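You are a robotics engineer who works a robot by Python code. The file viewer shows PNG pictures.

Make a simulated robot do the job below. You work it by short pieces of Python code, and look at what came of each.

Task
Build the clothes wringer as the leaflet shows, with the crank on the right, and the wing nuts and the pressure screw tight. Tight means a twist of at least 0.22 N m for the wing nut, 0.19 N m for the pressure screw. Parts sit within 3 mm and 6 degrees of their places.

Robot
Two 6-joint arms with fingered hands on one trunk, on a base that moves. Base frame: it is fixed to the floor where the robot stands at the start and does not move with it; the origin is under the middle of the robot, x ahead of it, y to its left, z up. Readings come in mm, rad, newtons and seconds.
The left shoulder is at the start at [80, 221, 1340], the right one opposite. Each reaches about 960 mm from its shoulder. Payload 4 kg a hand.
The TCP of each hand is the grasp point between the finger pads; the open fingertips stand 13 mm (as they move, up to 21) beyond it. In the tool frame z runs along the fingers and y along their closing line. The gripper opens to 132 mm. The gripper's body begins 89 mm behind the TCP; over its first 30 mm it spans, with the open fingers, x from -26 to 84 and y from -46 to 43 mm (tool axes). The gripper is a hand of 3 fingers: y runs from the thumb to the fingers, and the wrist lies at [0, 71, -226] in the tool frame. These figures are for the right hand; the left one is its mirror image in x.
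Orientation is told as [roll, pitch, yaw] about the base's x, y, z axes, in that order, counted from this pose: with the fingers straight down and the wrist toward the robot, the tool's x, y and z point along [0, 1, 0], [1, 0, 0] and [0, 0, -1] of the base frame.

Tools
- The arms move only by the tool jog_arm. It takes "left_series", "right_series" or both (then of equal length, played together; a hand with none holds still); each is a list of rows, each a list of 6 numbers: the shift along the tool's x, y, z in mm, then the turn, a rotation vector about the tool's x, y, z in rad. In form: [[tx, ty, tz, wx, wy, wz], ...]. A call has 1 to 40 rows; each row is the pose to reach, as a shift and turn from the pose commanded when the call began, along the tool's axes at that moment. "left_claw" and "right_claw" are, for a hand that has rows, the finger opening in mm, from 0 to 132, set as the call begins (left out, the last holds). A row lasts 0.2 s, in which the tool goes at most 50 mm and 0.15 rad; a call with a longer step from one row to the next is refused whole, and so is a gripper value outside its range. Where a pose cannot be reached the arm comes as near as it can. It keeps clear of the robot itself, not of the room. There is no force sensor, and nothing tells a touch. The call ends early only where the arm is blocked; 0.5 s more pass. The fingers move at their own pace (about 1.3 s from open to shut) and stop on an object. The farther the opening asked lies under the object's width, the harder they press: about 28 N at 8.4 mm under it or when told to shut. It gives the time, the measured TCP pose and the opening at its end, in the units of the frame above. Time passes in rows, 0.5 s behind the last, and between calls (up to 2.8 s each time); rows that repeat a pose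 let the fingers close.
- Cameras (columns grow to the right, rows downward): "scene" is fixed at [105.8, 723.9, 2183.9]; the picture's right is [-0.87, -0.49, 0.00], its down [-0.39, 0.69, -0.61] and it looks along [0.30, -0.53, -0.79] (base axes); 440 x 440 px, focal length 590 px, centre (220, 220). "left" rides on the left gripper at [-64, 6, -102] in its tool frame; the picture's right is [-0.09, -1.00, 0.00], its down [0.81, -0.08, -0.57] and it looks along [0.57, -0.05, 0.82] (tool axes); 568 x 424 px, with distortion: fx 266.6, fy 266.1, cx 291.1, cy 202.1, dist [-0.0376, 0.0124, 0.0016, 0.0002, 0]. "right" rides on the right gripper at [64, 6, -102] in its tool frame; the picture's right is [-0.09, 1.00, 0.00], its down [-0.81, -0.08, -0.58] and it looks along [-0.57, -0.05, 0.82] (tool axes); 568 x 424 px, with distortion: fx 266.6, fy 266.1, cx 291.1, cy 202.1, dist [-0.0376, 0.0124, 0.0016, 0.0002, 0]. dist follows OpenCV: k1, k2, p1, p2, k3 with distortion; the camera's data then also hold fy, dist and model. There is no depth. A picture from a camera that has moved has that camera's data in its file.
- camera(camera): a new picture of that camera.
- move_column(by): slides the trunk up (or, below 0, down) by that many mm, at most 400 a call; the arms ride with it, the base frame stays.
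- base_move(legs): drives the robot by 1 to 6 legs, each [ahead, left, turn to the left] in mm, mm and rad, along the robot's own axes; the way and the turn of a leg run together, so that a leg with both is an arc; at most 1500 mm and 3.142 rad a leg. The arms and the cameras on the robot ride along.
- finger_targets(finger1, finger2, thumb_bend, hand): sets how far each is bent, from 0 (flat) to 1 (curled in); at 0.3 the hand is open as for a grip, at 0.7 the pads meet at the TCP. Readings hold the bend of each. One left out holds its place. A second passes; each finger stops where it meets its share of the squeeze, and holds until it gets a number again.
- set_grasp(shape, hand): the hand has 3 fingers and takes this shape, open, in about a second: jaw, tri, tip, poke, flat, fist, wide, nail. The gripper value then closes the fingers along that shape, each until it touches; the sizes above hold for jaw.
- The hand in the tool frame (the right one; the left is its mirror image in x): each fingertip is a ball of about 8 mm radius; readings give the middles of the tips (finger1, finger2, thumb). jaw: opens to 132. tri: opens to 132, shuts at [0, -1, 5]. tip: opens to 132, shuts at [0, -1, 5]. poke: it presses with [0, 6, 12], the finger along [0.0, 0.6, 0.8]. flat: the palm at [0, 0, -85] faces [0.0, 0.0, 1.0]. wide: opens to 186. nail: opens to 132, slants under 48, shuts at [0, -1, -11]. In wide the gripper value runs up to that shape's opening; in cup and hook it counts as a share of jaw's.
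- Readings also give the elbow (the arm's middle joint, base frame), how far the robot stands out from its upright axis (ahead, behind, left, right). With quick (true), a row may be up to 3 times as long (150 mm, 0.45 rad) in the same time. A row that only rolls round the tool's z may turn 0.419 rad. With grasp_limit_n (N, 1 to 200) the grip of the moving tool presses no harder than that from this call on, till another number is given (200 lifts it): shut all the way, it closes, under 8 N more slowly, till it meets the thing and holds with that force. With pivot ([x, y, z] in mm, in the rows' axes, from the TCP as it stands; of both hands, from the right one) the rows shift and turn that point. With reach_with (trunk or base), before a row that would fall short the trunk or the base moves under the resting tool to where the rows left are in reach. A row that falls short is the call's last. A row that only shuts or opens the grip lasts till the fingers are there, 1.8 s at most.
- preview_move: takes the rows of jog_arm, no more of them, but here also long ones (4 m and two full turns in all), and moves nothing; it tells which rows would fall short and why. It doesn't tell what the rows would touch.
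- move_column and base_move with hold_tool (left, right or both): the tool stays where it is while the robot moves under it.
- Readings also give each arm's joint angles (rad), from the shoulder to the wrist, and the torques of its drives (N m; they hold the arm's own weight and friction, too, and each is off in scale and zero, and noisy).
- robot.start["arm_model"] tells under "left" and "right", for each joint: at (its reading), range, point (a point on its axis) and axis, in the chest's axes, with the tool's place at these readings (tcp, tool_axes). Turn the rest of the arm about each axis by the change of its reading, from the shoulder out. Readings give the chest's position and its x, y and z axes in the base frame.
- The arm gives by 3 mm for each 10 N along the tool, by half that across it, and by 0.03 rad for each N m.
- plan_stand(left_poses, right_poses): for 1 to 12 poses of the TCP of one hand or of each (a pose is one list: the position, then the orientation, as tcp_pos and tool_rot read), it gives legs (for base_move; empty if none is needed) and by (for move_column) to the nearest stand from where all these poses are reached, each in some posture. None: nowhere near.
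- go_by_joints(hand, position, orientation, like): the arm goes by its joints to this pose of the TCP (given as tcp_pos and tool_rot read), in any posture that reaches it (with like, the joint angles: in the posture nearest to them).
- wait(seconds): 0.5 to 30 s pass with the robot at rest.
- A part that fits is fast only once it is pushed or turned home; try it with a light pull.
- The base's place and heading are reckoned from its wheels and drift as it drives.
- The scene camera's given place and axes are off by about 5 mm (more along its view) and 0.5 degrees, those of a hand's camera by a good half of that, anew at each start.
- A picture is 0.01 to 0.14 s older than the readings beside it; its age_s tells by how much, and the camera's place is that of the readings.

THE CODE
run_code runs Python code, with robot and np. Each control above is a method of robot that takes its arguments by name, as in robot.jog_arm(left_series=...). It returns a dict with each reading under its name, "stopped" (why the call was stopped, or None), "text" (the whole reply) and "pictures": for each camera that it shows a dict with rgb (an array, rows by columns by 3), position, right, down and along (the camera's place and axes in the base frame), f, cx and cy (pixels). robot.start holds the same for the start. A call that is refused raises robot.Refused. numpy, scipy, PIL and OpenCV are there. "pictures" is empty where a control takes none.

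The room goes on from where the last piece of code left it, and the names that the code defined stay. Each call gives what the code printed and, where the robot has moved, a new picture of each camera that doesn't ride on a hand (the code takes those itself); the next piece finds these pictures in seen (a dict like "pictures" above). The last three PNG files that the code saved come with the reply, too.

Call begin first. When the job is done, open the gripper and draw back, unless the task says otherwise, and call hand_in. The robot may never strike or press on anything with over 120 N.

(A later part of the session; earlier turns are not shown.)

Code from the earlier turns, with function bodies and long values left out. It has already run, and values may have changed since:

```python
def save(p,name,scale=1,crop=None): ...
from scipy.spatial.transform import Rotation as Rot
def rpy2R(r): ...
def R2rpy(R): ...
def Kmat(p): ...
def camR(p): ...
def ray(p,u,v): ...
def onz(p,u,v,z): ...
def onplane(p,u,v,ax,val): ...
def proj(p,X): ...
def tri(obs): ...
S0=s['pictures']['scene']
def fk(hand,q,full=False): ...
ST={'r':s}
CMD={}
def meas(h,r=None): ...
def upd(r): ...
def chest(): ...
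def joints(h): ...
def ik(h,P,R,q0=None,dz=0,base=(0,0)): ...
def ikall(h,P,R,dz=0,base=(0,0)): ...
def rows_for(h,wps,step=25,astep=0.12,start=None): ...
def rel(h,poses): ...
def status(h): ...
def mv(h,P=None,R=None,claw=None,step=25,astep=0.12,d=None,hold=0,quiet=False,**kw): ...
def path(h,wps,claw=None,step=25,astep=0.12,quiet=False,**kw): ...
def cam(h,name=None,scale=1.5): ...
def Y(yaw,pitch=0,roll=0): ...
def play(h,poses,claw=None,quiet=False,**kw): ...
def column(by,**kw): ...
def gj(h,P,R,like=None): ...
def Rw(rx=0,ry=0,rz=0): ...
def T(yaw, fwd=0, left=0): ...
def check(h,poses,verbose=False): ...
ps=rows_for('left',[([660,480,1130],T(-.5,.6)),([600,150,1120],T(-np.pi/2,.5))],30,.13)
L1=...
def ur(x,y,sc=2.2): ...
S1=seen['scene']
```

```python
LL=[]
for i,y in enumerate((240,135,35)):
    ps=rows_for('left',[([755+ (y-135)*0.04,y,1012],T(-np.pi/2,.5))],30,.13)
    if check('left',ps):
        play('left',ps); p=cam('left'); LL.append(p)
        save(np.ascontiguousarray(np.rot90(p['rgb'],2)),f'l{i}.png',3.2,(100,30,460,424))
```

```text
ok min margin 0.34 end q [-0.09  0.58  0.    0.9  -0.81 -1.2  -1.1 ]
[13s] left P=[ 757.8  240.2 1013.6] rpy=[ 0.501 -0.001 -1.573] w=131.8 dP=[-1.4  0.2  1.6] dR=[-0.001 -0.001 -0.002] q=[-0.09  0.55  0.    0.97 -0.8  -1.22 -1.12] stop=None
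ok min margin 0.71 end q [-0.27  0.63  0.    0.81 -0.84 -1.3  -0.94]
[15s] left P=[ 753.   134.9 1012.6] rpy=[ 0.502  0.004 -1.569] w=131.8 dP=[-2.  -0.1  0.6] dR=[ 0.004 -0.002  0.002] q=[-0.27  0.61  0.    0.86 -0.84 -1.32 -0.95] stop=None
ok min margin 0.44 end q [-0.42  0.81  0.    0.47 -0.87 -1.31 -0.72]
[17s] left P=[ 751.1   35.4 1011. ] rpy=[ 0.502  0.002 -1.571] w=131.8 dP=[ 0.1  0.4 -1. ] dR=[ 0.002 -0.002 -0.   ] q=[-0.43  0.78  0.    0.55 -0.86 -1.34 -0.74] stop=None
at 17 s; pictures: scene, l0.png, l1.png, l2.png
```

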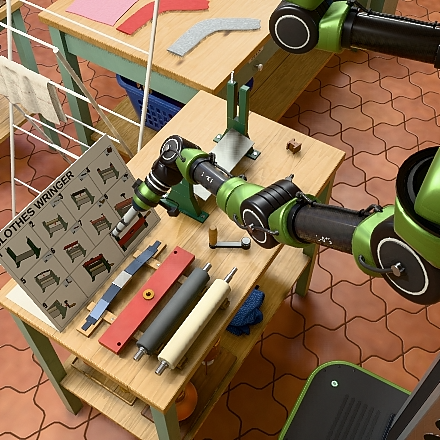

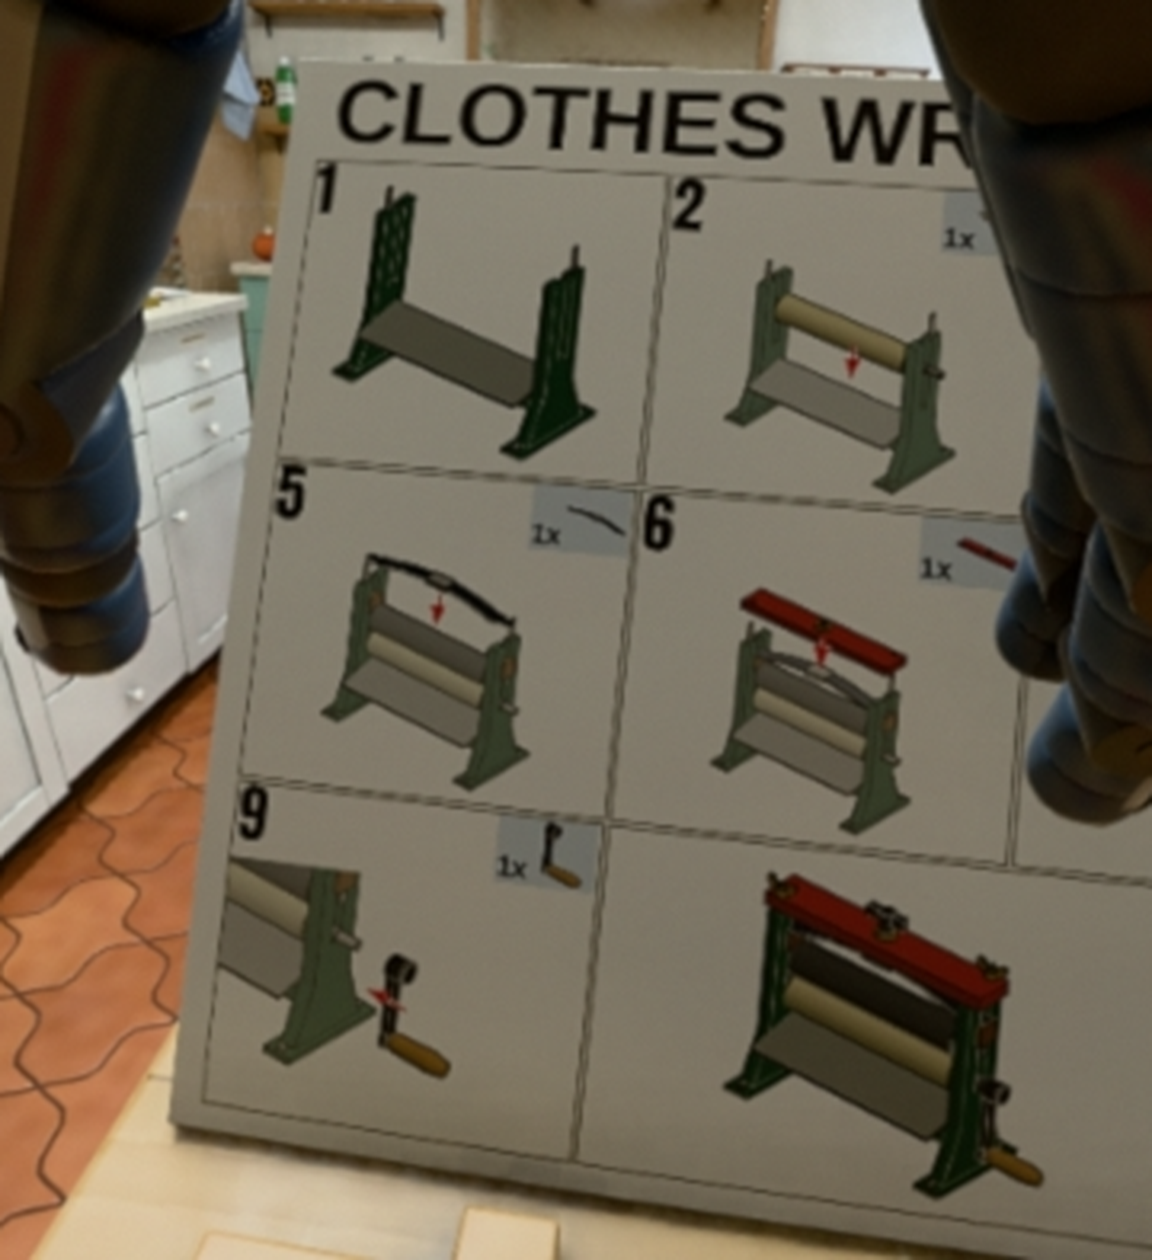

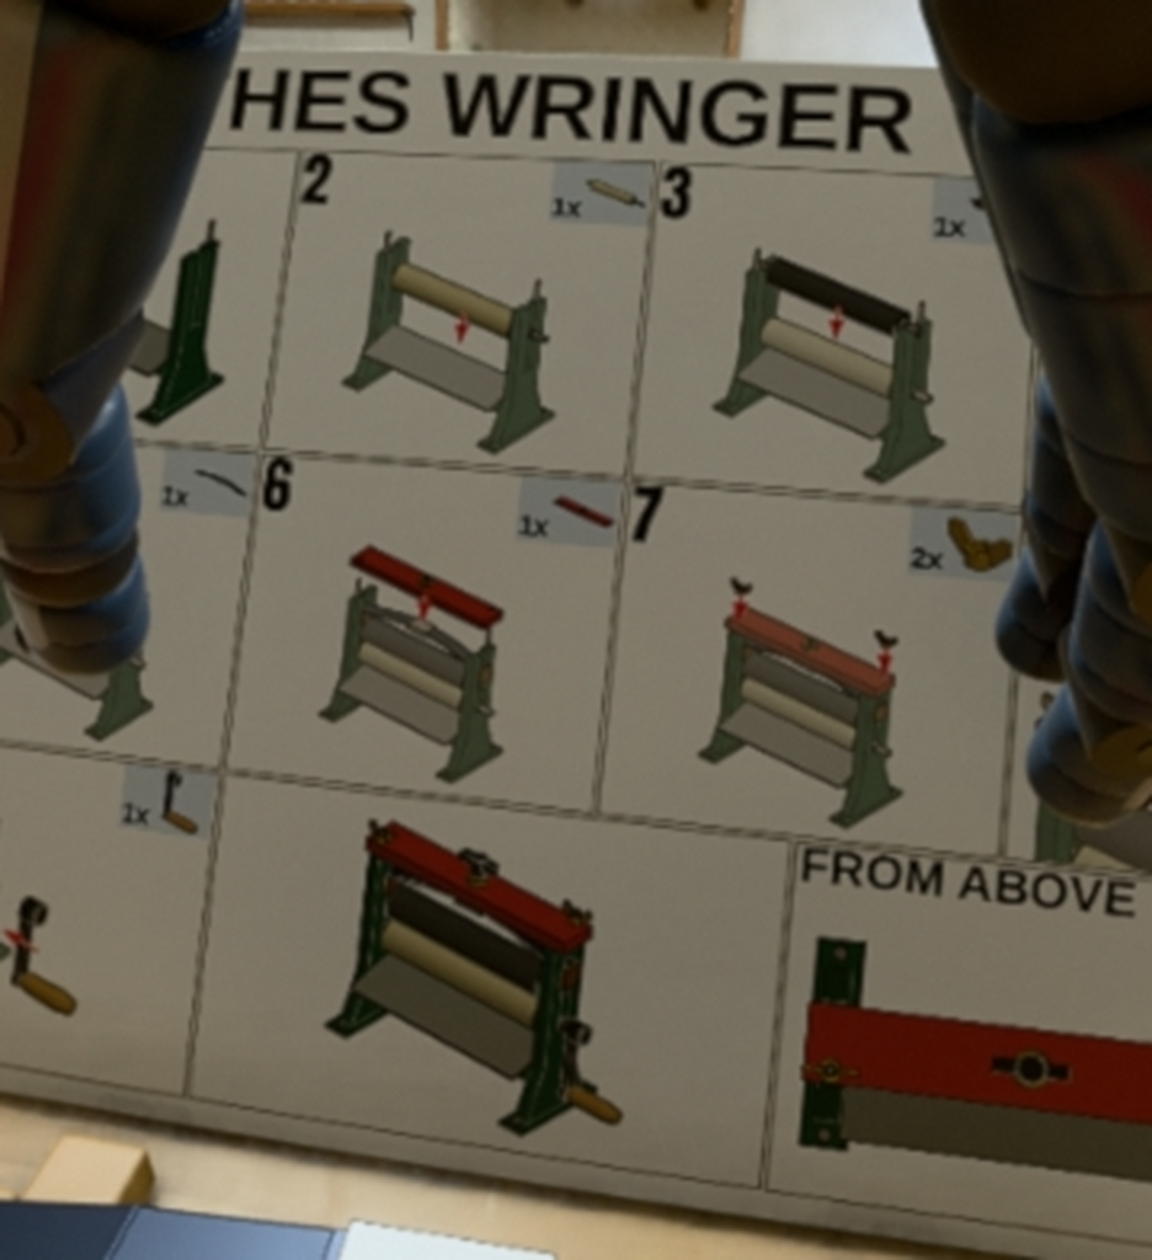

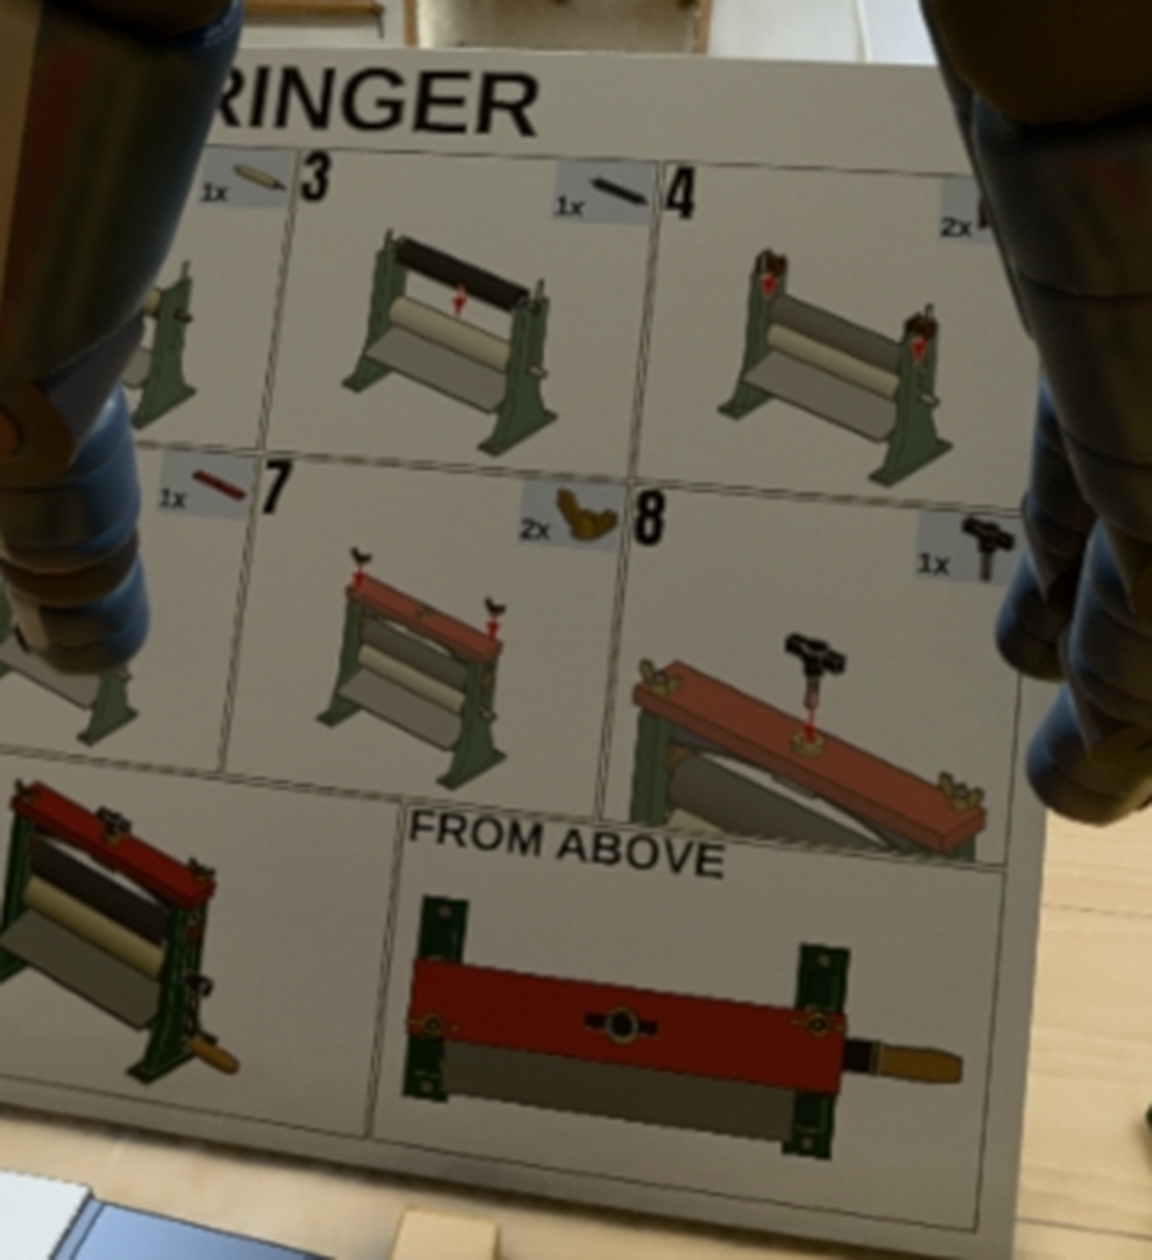

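```python
ps=rows_for('left',[([765,5,1065],T(-np.pi/2-.2,.5))],30,.13)
if check('left',ps):
    play('left',ps); p=cam('left'); LL.append(p)
    save(np.ascontiguousarray(np.rot90(p['rgb'],2)),'l0.png',4.5,(150,110,400,380))
im=np.ascontiguousarray(np.rot90(LL[0]['rgb'],2)); im=np.clip(im*1.6,0,255).astype(np.uint8)
save(im,'l1.png',5,(160,270,440,410))
```

```text
ok min margin 0.51 end q [-0.46  0.8   0.    0.64 -0.92 -1.34 -0.95]
[18s] left P=[ 762.6    6.5 1066.3] rpy=[ 0.493  0.098 -1.751] w=131.8 dP=[-2.4  1.5  1.3] dR=[ 0.002 -0.002 -0.004] q=[-0.47  0.77  0.    0.71 -0.92 -1.37 -0.97] stop=None
at 18 s; pictures: scene, l0.png, l1.png
```

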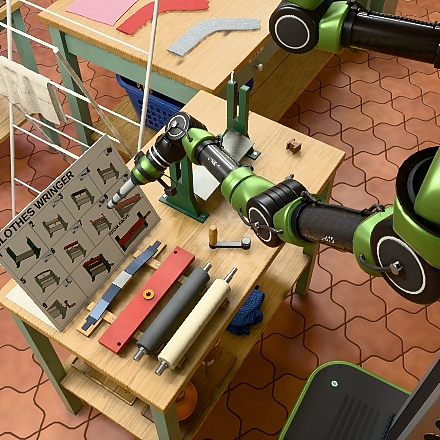

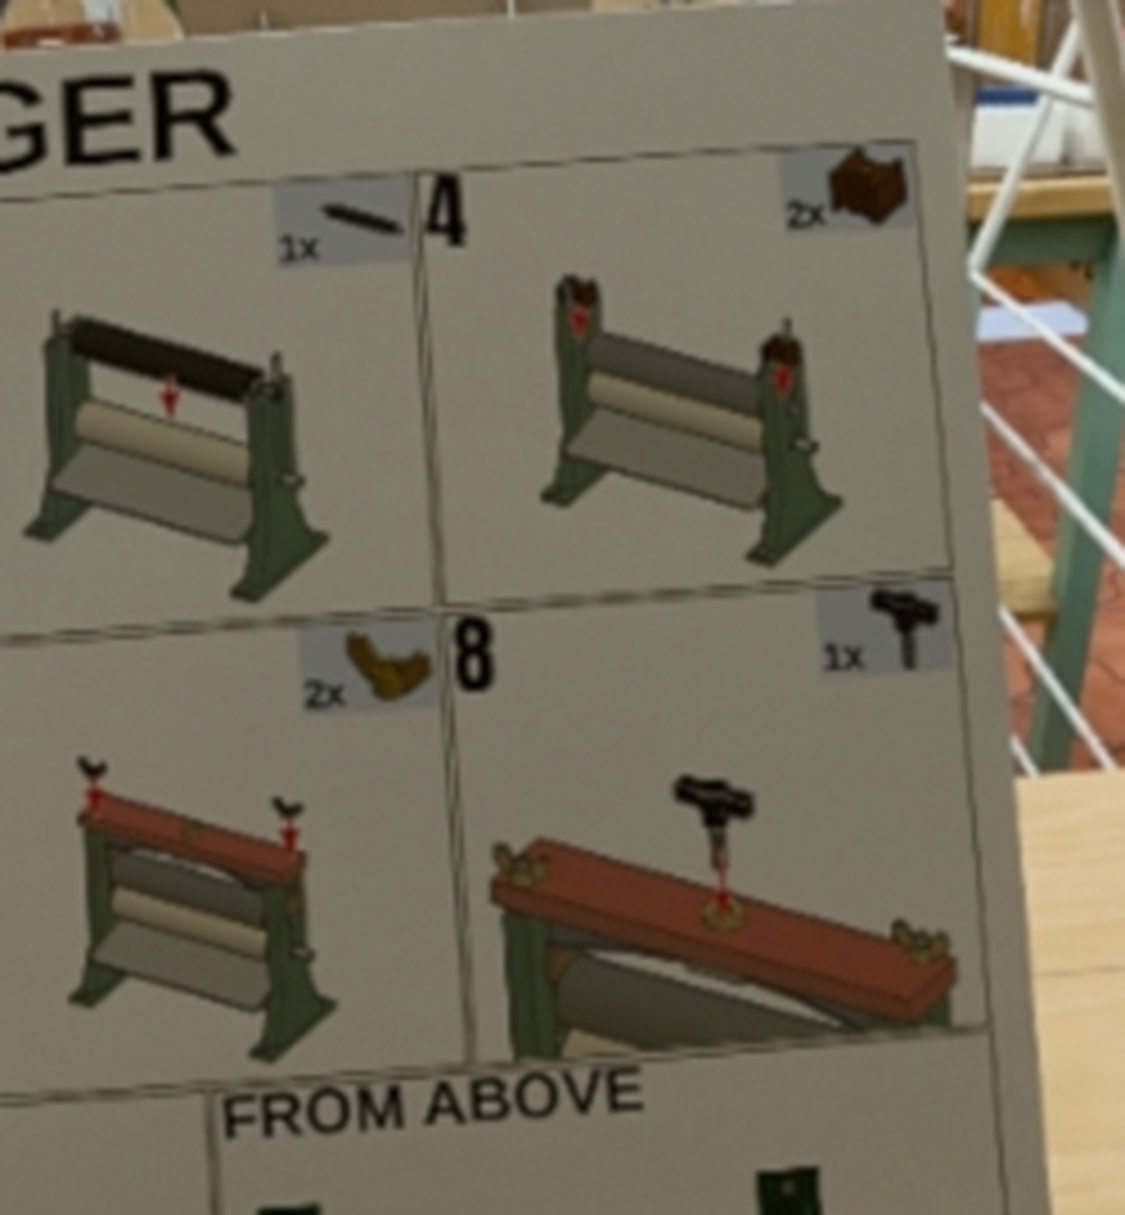

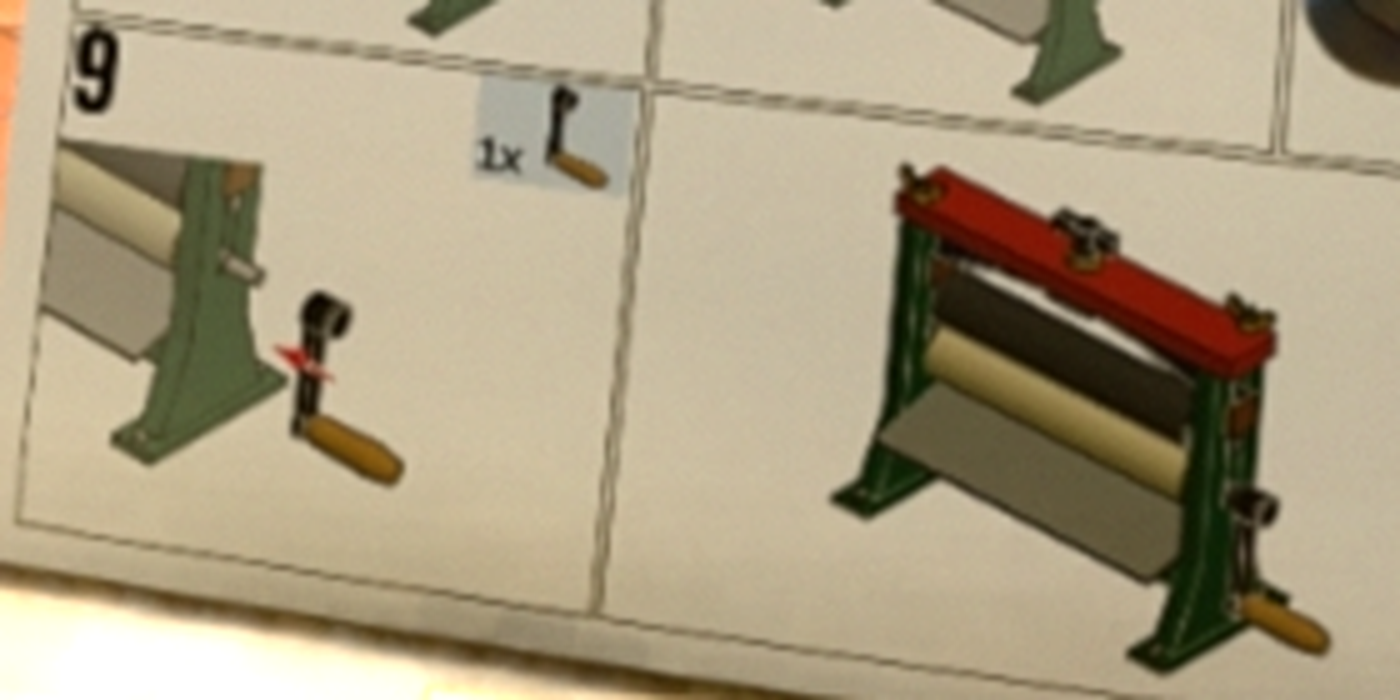

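```python
def grasp(h,shape):
    r=upd(robot.set_grasp(shape=shape,hand=h)); print(r[h+'_shape'],r[h+'_width'],r[h+'_fingertips'])
PICS=[]
def shot(h,name=None,scale=2,crop=None,rot=0):
    p=cam(h); p['hand']=h; p['tcp']=meas(h); p['cmd']=CMD[h]; p['id']=len(PICS); p['tips']=np.array(ST['r'][h+'_fingertips']); p['q']=joints(h); PICS.append(p)
    if name: save(p,name,scale,crop)
    print('pic',p['id'],np.round(p['position'],1)); return p
def go(h,wps,step=30,astep=.13,**kw):
    ps=rows_for(h,wps,step,astep)
    if not check(h,ps): raise RuntimeError('unreachable')
    if not play(h,ps,**kw): raise RuntimeError('stopped')
go('left',[([680,120,1090],T(-np.pi/2-.2,.3)),([600,200,1090],T(-2.6,0,.3))])
grasp('left','wide')
go('left',[([600,200,1080],T(-2.9,0,.4))])
shot('left','l0.png')
go('left',[([580,60,1040],T(-2.9,0,.4))])
shot('left','l1.png')
go('left',[([580,-30,1040],T(-3.1,0,-.2))])
shot('left','l2.png')
```

```text
ok min margin 0.4 end q [-0.25  0.27  0.    1.63 -0.74 -1.4  -2.5 ]
[22s] left P=[ 599.   203.4 1089.9] rpy=[-0.262  0.152 -2.625] w=131.8 dP=[-1.   3.4 -0.1] dR=[ 0.002  0.002 -0.005] q=[-0.26  0.27  0.    1.64 -0.74 -1.4  -2.51] stop=None
wide 185.3 [[-11.9, 100.7, -12.1], [12.2, 100.5, -11.7], [0.4, -103.3, -13.6]]
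ok min margin 0.22 end q [-0.27  0.25  0.    1.62 -0.66 -1.29 -2.79]
[24s] left P=[ 599.8  201.  1080.2] rpy=[-0.392  0.094 -2.922] w=185.2 dP=[-0.2  1.   0.2] dR=[ 0.003 -0.    -0.003] q=[-0.27  0.24  0.    1.64 -0.66 -1.3  -2.79] stop=None
pic 0 [ 579.   217.5 1196.5]
ok min margin 0.28 end q [-0.55  0.34  0.    1.37 -0.8  -1.36 -2.47]
[26s] left P=[ 580.2   61.  1040.2] rpy=[-0.392  0.096 -2.924] w=185.2 dP=[0.2 1.  0.2] dR=[ 0.003 -0.002 -0.005] q=[-0.55  0.33  0.    1.4  -0.8  -1.36 -2.48] stop=None
pic 1 [ 558.1   76.6 1157.8]
ok min margin 0.45 end q [-0.45  0.27  0.    1.54 -0.19 -1.12 -2.55]
[27s] left P=[ 579.3  -28.3 1041.2] rpy=[ 0.193 -0.009 -3.104] w=185.2 dP=[-0.7  1.7  1.2] dR=[ 0.007  0.001 -0.003] q=[-0.45  0.26  0.    1.56 -0.19 -1.13 -2.56] stop=None
pic 2 [ 572.9   54.4 1128.2]
at 27 s; pictures: scene, l0.png, l1.png, l2.png
```

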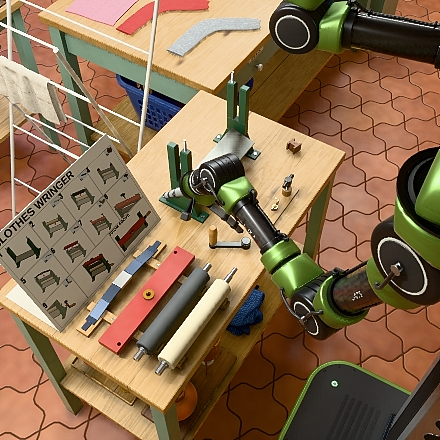

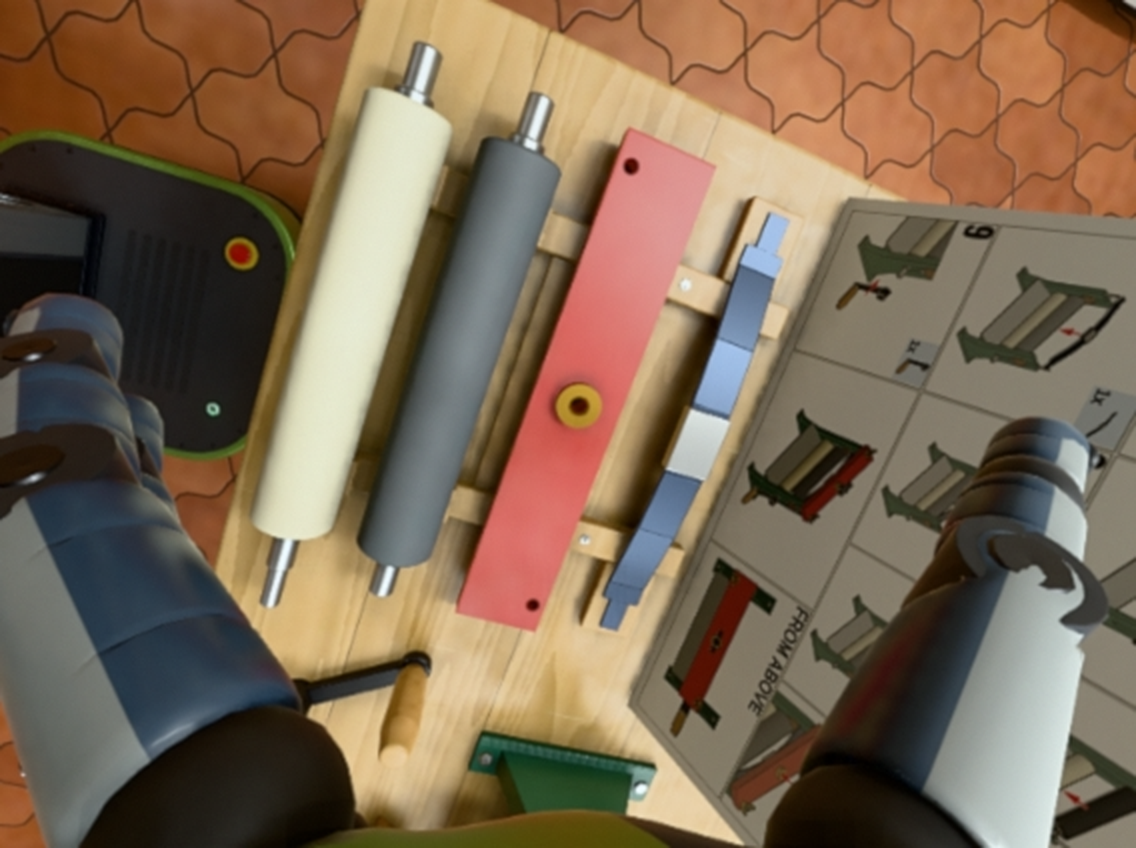

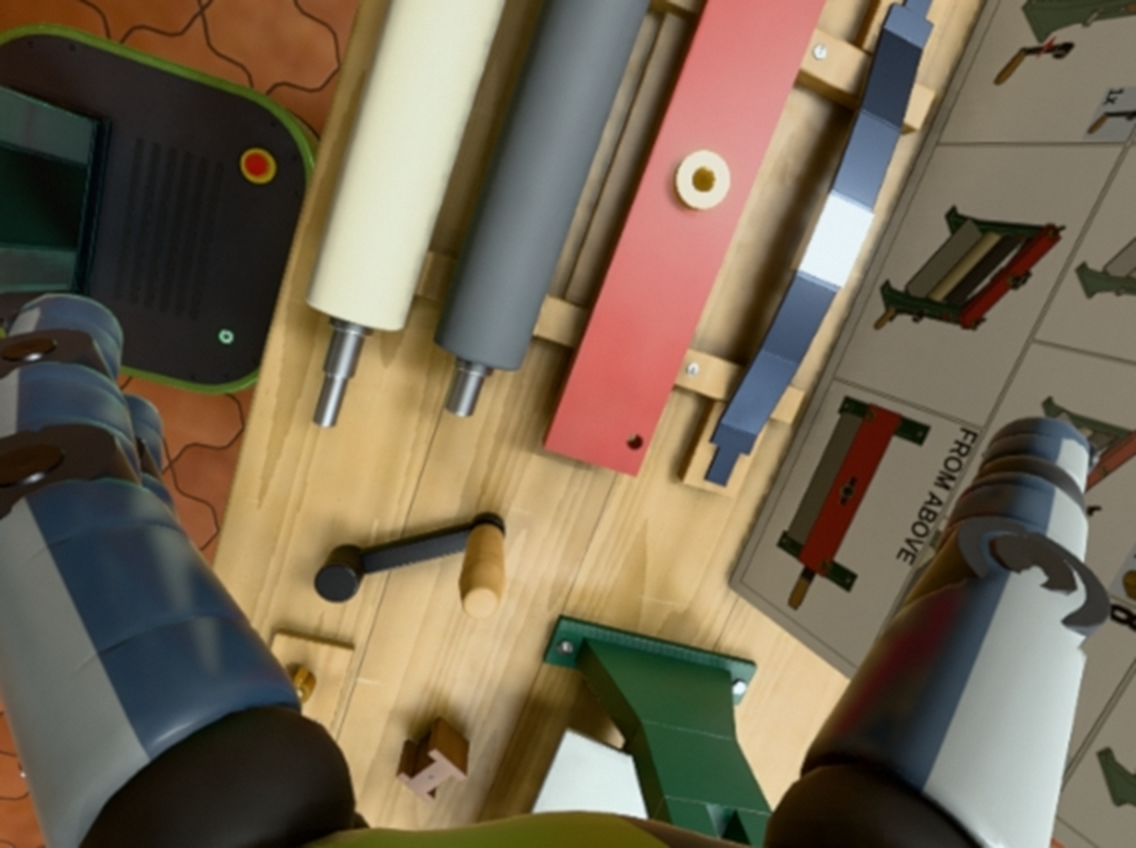

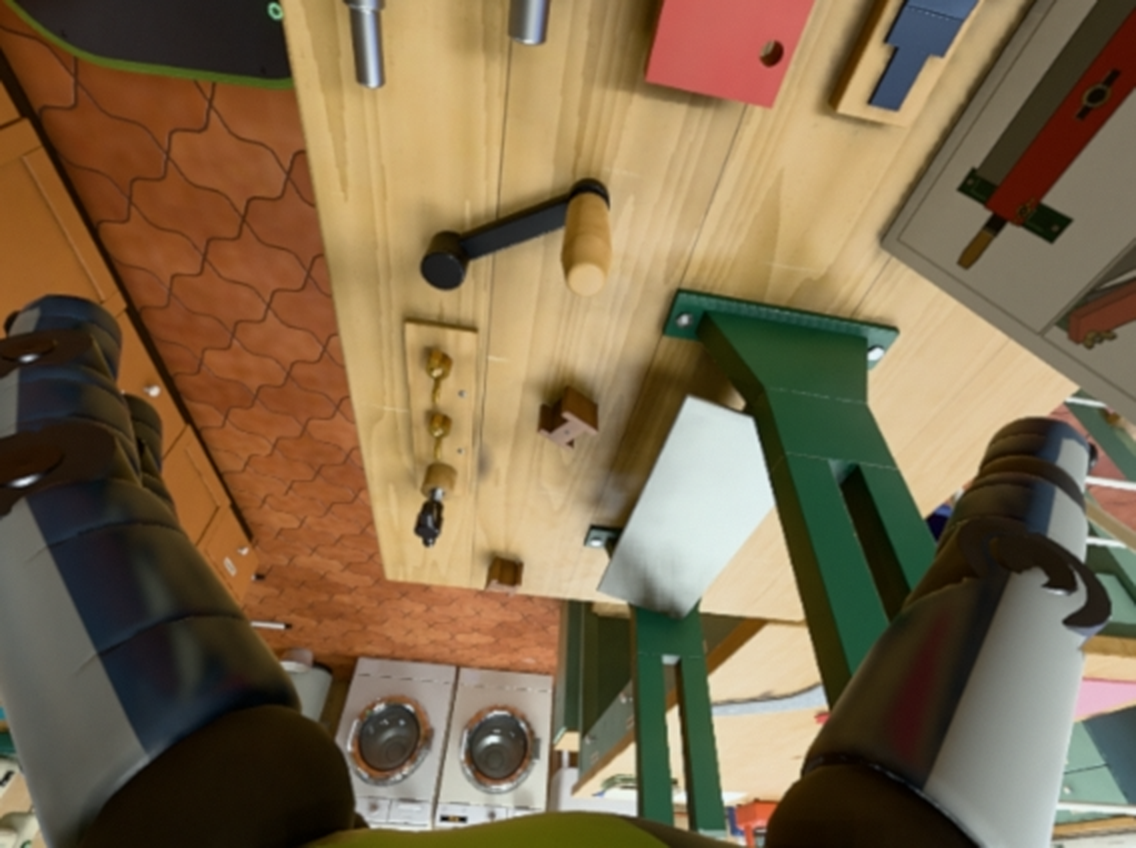

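```python
go('left',[([600,20,1060],T(-2.3,0.1,0.1))]); shot('left')
go('left',[([640,60,1040],T(-1.57,0.1,0.))]); shot('left','l0.png')
go('left',[([640,200,1020],T(-1.57,0.0,0.))]); shot('left')
go('left',[([660,170,1040],T(-0.7,0.3,0.))]); shot('left')
go('left',[([660,150,1040],T(-0.0,0.4,0.2))]); shot('left','l1.png')
go('left',[([640,260,1020],T(-1.57,0.1,0.)),([560,330,1020],T(-2.6,0.0,0.))]); shot('left','l2.png')
```

```text
ok min margin 0.44 end q [-0.55  0.41  0.    1.36 -0.82 -1.57 -1.84]
[29s] left P=[ 598.8   21.5 1058.4] rpy=[ 0.013  0.14  -2.302] w=185.2 dP=[-1.2  1.5 -1.6] dR=[-0.004 -0.003 -0.003] q=[-0.55  0.39  0.    1.39 -0.82 -1.57 -1.84] stop=None
pic 3 [ 536.9   50.7 1158.9]
ok min margin 0.2 end q [-0.4   0.59  0.    1.04 -0.69 -1.8  -1.24]
[31s] left P=[ 639.8   62.2 1042. ] rpy=[ 0.1    0.001 -1.571] w=185.2 dP=[-0.2  2.2  2. ] dR=[ 0.001  0.    -0.001] q=[-0.41  0.58  0.    1.08 -0.7  -1.82 -1.25] stop=None
pic 4 [ 566.6   55.9 1137.3]
ok min margin 0.22 end q [-0.16  0.54  0.    1.08 -0.69 -1.71 -1.48]
[32s] left P=[ 641.9  201.7 1018.1] rpy=[ 0.004  0.001 -1.573] w=185.2 dP=[ 1.9  1.7 -1.9] dR=[ 0.001 -0.004 -0.003] q=[-0.16  0.53  0.    1.1  -0.7  -1.71 -1.48] stop=None
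pic 5 [ 578.8  195.8 1120.1]
ok min margin 0.02 end q [-0.17  0.55  0.    1.13 -0.41 -1.98 -0.57]
[35s] left P=[ 661.1  170.9 1039.2] rpy=[ 0.2   -0.231 -0.722] w=185.2 dP=[ 1.1  0.9 -0.8] dR=[ 0.    -0.004  0.001] q=[-0.17  0.54  0.    1.16 -0.42 -2.   -0.57] stop=None
pic 6 [ 596.   117.7 1125.8]
IK fail at 1 of 6 [ 660.  163. 1040.] [-0.18  0.54  0.    1.14 -0.32 -2.01 -0.31] 0.017
Traceback (most recent call last):
  File "code12", line 6, in <module>
    go('left',[([660,150,1040],T(-0.0,0.4,0.2))]); shot('left','l1.png')
    ~~^^^^^^^^^^^^^^^^^^^^^^^^^^^^^^^^^^^^^^^^^^^
  File "code11", line 11, in go
    if not check(h,ps): raise RuntimeError('unreachable')
                        ^^^^^^^^^^^^^^^^^^^^^^^^^^^^^^^^^
RuntimeError: unreachable
at 35 s; pictures: scene, l0.png
```

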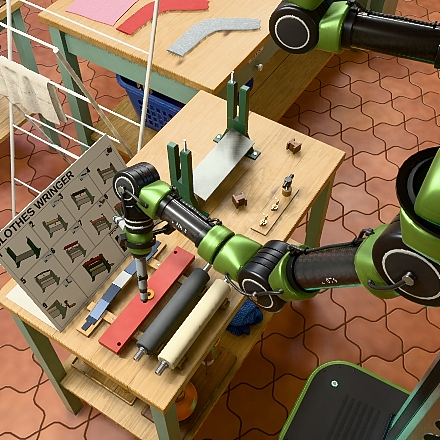

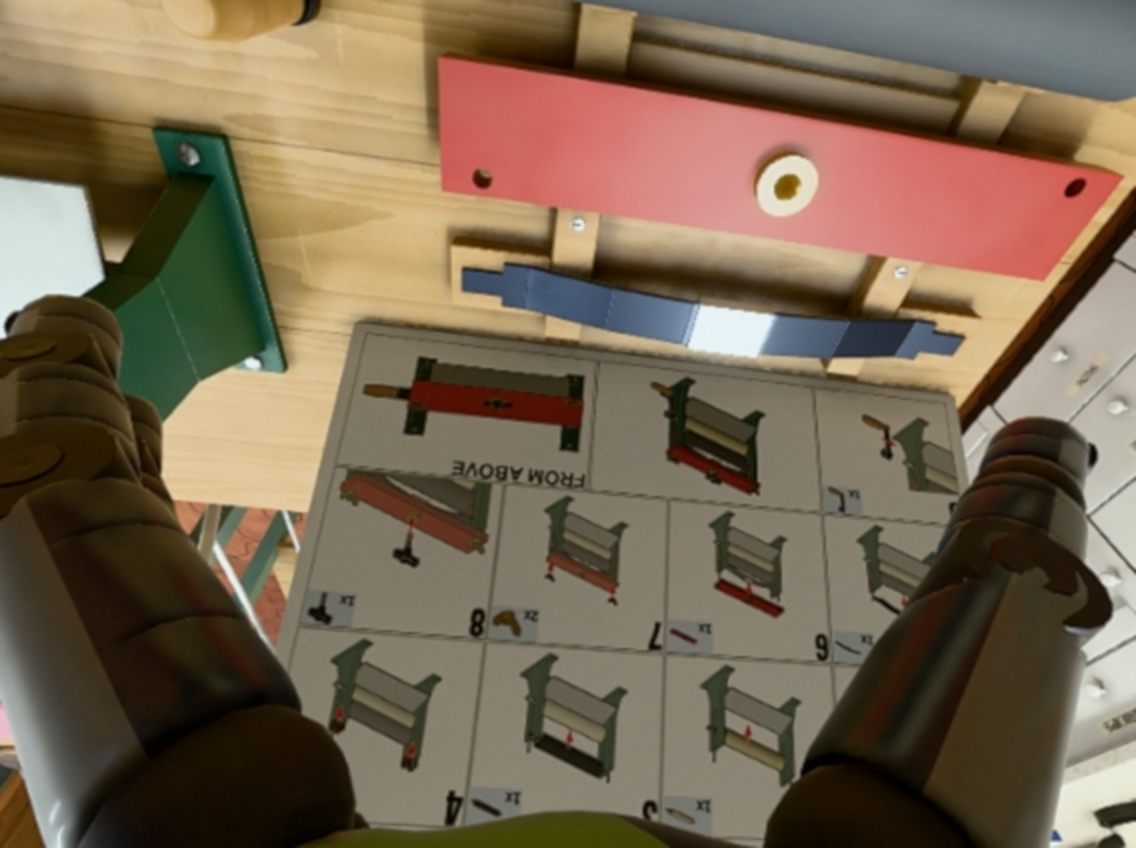

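```python
go('left',[([640,260,1020],T(-1.57,0.1,0.)),([560,330,1000],T(-2.6,0.0,0.))]); shot('left','l0.png')
go('left',[([510,370,960],T(-2.7,0.0,-0.3))]); shot('left','l1.png')
go('left',[([540,400,1080],T(-2.6,0.0,0.))]); shot('left')
for P,R in [([600,-480,1200],Y(np.pi)),([560,-450,1200],Y(-2.6)),([560,-450,1200],Y(2.2))]:
    print(P,R2rpy(R)); [print('  ',q.round(2),round(m,2)) for q,m in ikall('right',P,R)]
print(meas('right'))
```

```text
ok min margin 0.05 end q [ 0.17  0.12  0.    1.63 -0.26 -1.1  -2.73]
[38s] left P=[ 561.   331.5 1000.8] rpy=[ 0.003  0.005 -2.607] w=185.2 dP=[1.  1.5 0.8] dR=[-0.    -0.006 -0.007] q=[ 0.18  0.11  0.    1.65 -0.26 -1.09 -2.74] stop=None
pic 7 [ 521.3  383.8 1102.8]
IK fail at 2 of 3 [510. 370. 960.] [ 0.43  0.07  0.    1.57  0.16 -1.07 -3.  ] 0.091
Traceback (most recent call last):
  File "code13", line 3, in <module>
    go('left',[([510,370,960],T(-2.7,0.0,-0.3))]); shot('left','l1.png')
    ~~^^^^^^^^^^^^^^^^^^^^^^^^^^^^^^^^^^^^^^^^^^^
  File "code11", line 11, in go
    if not check(h,ps): raise RuntimeError('unreachable')
                        ^^^^^^^^^^^^^^^^^^^^^^^^^^^^^^^^^
RuntimeError: unreachable
at 38 s; pictures: scene, l0.png
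```

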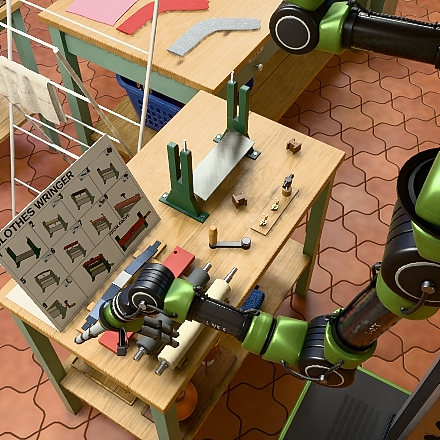

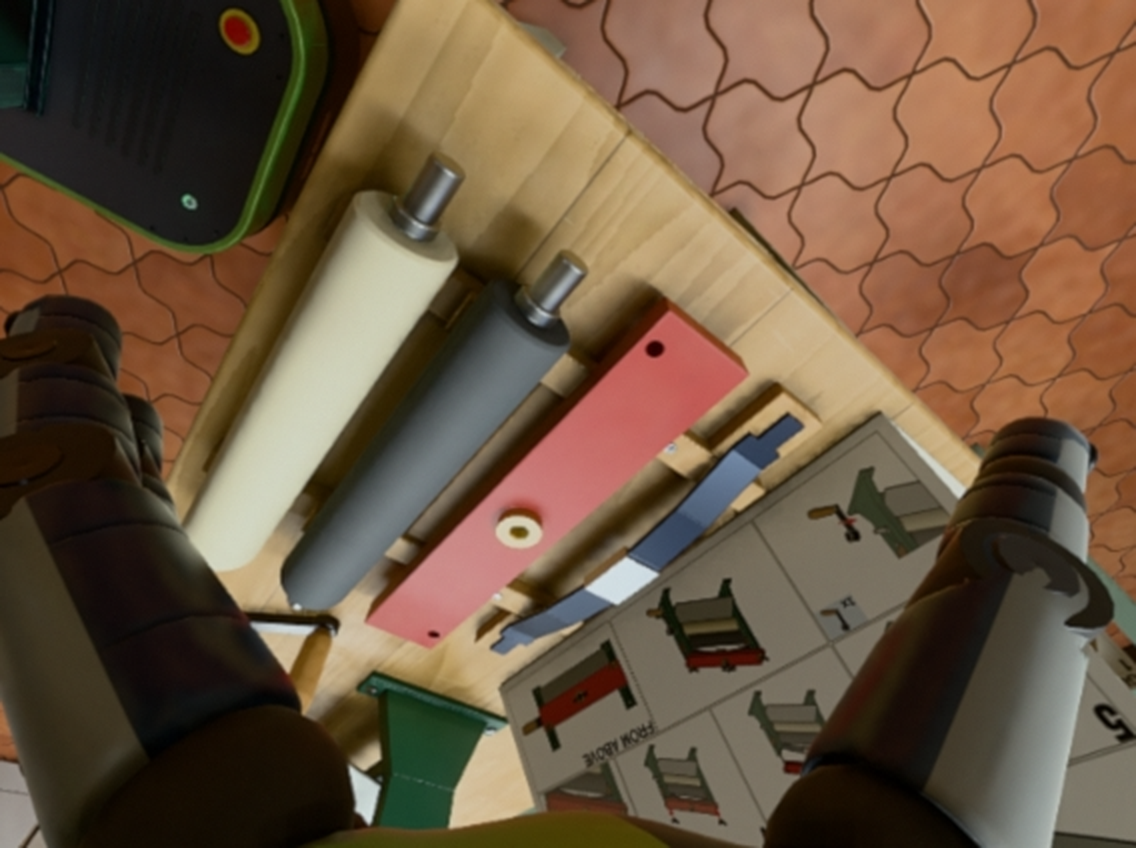

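```python
go('left',[([560,400,1080],T(-2.4,0.0,0.))]); shot('left')
for P,R in [([600,-480,1200],Y(np.pi)),([560,-450,1200],Y(-2.6)),([560,-450,1200],Y(2.2)),([600,-300,1200],Y(2.2))]:
    print(P,R2rpy(R)); [print('  ',q.round(2),round(m,2)) for q,m in ikall('right',P,R)]
print(meas('right'))
```

```text
ok min margin 0.27 end q [ 0.3   0.21  0.    1.74 -0.29 -1.32 -2.72]
[40s] left P=[ 559.7  398.9 1079.2] rpy=[ 0.     0.001 -2.401] w=185.2 dP=[-0.3 -1.1 -0.8] dR=[ 0.001 -0.001 -0.001] q=[ 0.3   0.2   0.    1.76 -0.29 -1.32 -2.72] stop=None
pic 8 [ 512.5  443.2 1180.3]
[600, -480, 1200] [0.    0.    3.142]
   [ 0.52  0.51  0.    1.67 -2.82  1.55 -0.42] 0.05
   [ 0.52  0.51  0.    1.67  0.33 -1.55  2.72] 0.28
[560, -450, 1200] [ 0.   0.  -2.6]
   [ 0.56  0.46  0.    1.76 -2.51  1.8  -0.83] 0.21
   [ 0.56  0.46  0.    1.76  0.63 -1.8   2.32] 0.21
[560, -450, 1200] [0.  0.  2.2]
   [ 0.37  0.4   0.    1.85 -0.36 -1.63 -2.71] 0.29
   [0.37 0.4  0.   1.85 2.79 1.63 0.43] 0.08
[600, -300, 1200] [0.  0.  2.2]
   [ 0.04  0.42  0.    1.82 -0.53 -1.73 -2.47] 0.28
   [0.04 0.42 0.   1.82 2.61 1.73 0.67] 0.26
(array([ 270.6, -206.5, 1620.9]), array([[ 0.001,  1.   , -0.003],
       [ 1.   , -0.001, -0.001],
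       [-0.001, -0.003, -1.   ]]))
at 40 s; pictures: scene
```

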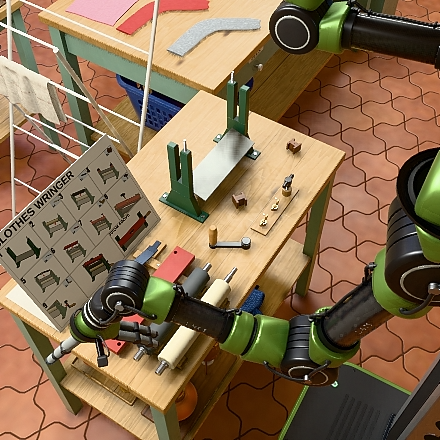

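```python
gj('right',[580,-450,1230],Y(-2.7),like=[0.56,0.46,0,1.76,0.6,-1.8,2.35])
grasp('right','wide')
shot('right','r0.png')
```

```text
[47s] right P=[ 580.5 -450.3 1231. ] rpy=[ 0.001 -0.001 -2.701] w=131.9 dP=[ 0.5 -0.3  1. ] dR=[-0.001  0.    -0.001] q=[ 0.54  0.52  0.    1.76  0.58 -1.8   2.44] stop=None
wide 183.3 [[11.9, 100.4, -11.9], [-12.0, 100.4, -11.7], [0.0, -100.4, -13.2]]
pic 9 [ 602.2 -509.4 1332.1]
at 48 s; pictures: scene, r0.png
```

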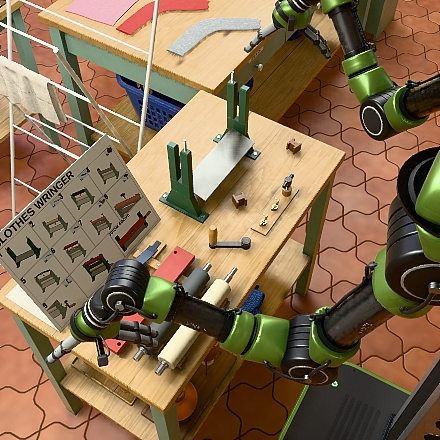

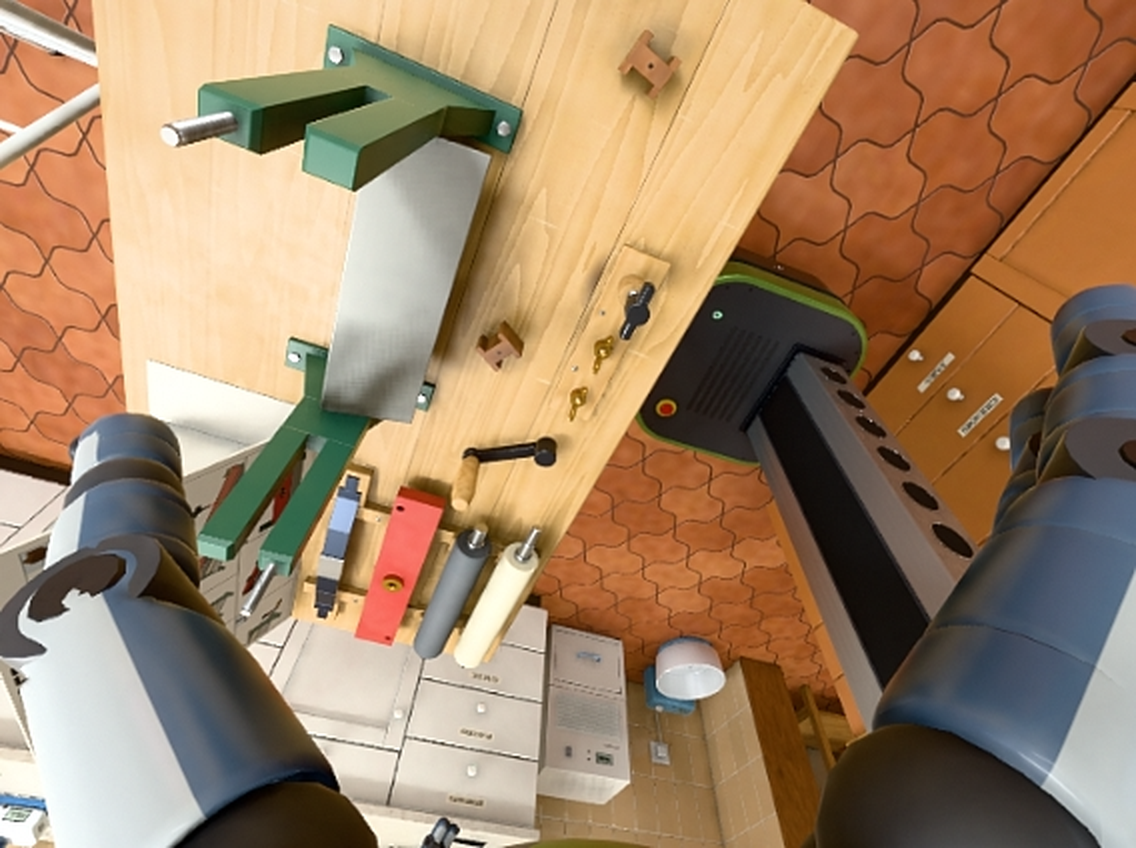

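```python
def px(x,y,sc=2,off=(0,0)): return (x+.5)/sc-.5+off[0],(y+.5)/sc-.5+off[1]
P9=PICS[9]
print(tri([(S0,*px(495,72,6,(150,60))),(P9,*px(170,135))]))
print(tri([(S0,*px(207,482,6,(150,60))),(P9,*px(246,614))]))
print(tri([(S0,*px(631,562,6,(150,60))),(P9,*px(504,129))]))
print(tri([(S0,*px(413,460,6,(150,60))),(P9,*px(336,56))]))
print(tri([(S0,*px(90,815,6,(150,60))),(P9,*px(294,358)),(PICS[2],*px(877,353))]))
```

```text
(array([ 724.618, -439.843, 1143.985]), [array([1.2, 1.2]), array([-9.1, -1.7])])
(array([ 704.25 , -154.113, 1137.193]), [array([1.3, 1. ]), array([-3.8,  0.8])])
(array([ 639.561, -433.297,  876.   ]), [array([0.3, 0.1]), array([-0.6, -0. ])])
(array([ 769.274, -439.499,  878.607]), [array([0.9, 0.5]), array([-2.4, -0.4])])
(array([ 789.98 , -153.826,  861.404]), [array([0.1, 3.2]), array([-1.3, -0.3]), array([0.1, 6. ])])
at 48 s; pictures: none, as the robot has not moved
```

```python
def trygo(h,wps,**kw):
    try: go(h,wps,**kw); return True
    except RuntimeError as e: print('skip',e); return False
for P,R,nm in [([680,-500,1210],T(-2.9,0.,-.2),'r0.png'),([690,-420,1220],T(-2.2,0.1,0),None),([660,-330,1220],T(-1.57,0.3,0),'r1.png'),([560,-400,1120],T(-1.9,0.3,0),None),([520,-480,1030],T(-2.6,0,0),'r2.png'),([500,-380,1020],T(-2.8,0,-.2),None)]:
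    if trygo('right',[(P,R)]): shot('right',nm)
```

```text
ok min margin 0.3 end q [ 0.44  0.69  0.    1.37  0.27 -1.44  2.44]
[49s] right P=[ 678.7 -501.8 1211.3] rpy=[ 0.193 -0.056 -2.901] w=185.5 dP=[-1.3 -1.8  1.3] dR=[-0.001  0.009  0.004] q=[ 0.45  0.69  0.    1.39  0.28 -1.46  2.44] stop=None
pic 10 [ 689.6 -544.6 1323.3]
ok min margin 0.28 end q [ 0.44  0.74  0.    1.3   0.73 -1.73  1.98]
[51s] right P=[ 690.4 -421.2 1219.9] rpy=[ 0.079  0.061 -2.198] w=185.5 dP=[ 0.4 -1.2 -0.1] dR=[ 0.003  0.    -0.   ] q=[ 0.44  0.74  0.    1.32  0.74 -1.74  1.98] stop=None
pic 11 [ 728.5 -463.  1326.8]
ok min margin 0.02 end q [ 0.34  0.58  0.    1.57  0.84 -1.99  1.54]
[53s] right P=[ 661.  -328.8 1221. ] rpy=[ 0.302 -0.003 -1.572] w=185.5 dP=[1.  1.2 1. ] dR=[-0.003 -0.002 -0.002] q=[ 0.34  0.57  0.    1.59  0.84 -1.99  1.55] stop=None
pic 12 [ 691.7 -334.  1335.8]
ok min margin 0.04 end q [ 0.56  0.27  0.    1.74  0.87 -1.82  1.55]
[54s] right P=[ 559.7 -398.2 1118.8] rpy=[ 0.284  0.093 -1.885] w=185.5 dP=[-0.3  1.8 -1.2] dR=[-0.002  0.002  0.001] q=[ 0.56  0.26  0.    1.75  0.87 -1.83  1.54] stop=None
pic 13 [ 585.  -424.9 1234.1]
ok min margin 0.24 end q [ 0.66  0.27  0.    1.51  0.64 -1.51  1.99]
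[56s] right P=[ 519.3 -480.1 1028.8] rpy=[-0.001  0.002 -2.601] w=185.5 dP=[-0.7 -0.1 -1.2] dR=[ 0.002 -0.001 -0.001] q=[ 0.67  0.26  0.    1.52  0.65 -1.51  1.99] stop=None
pic 14 [ 546. -538. 1131.]
ok min margin 0.56 end q [ 0.37  0.    0.    1.83  0.29 -1.24  2.35]
[58s] right P=[ 498.5 -378.7 1021.1] rpy=[ 0.187 -0.068 -2.809] w=185.5 dP=[-1.5  1.3  1.1] dR=[ 0.001  0.002 -0.003] q=[ 0.37 -0.    0.    1.84  0.29 -1.25  2.35] stop=None
pic 15 [ 515.4 -419.7 1132.9]
at 58 s; pictures: scene, r0.png, r1.png, r2.png
```

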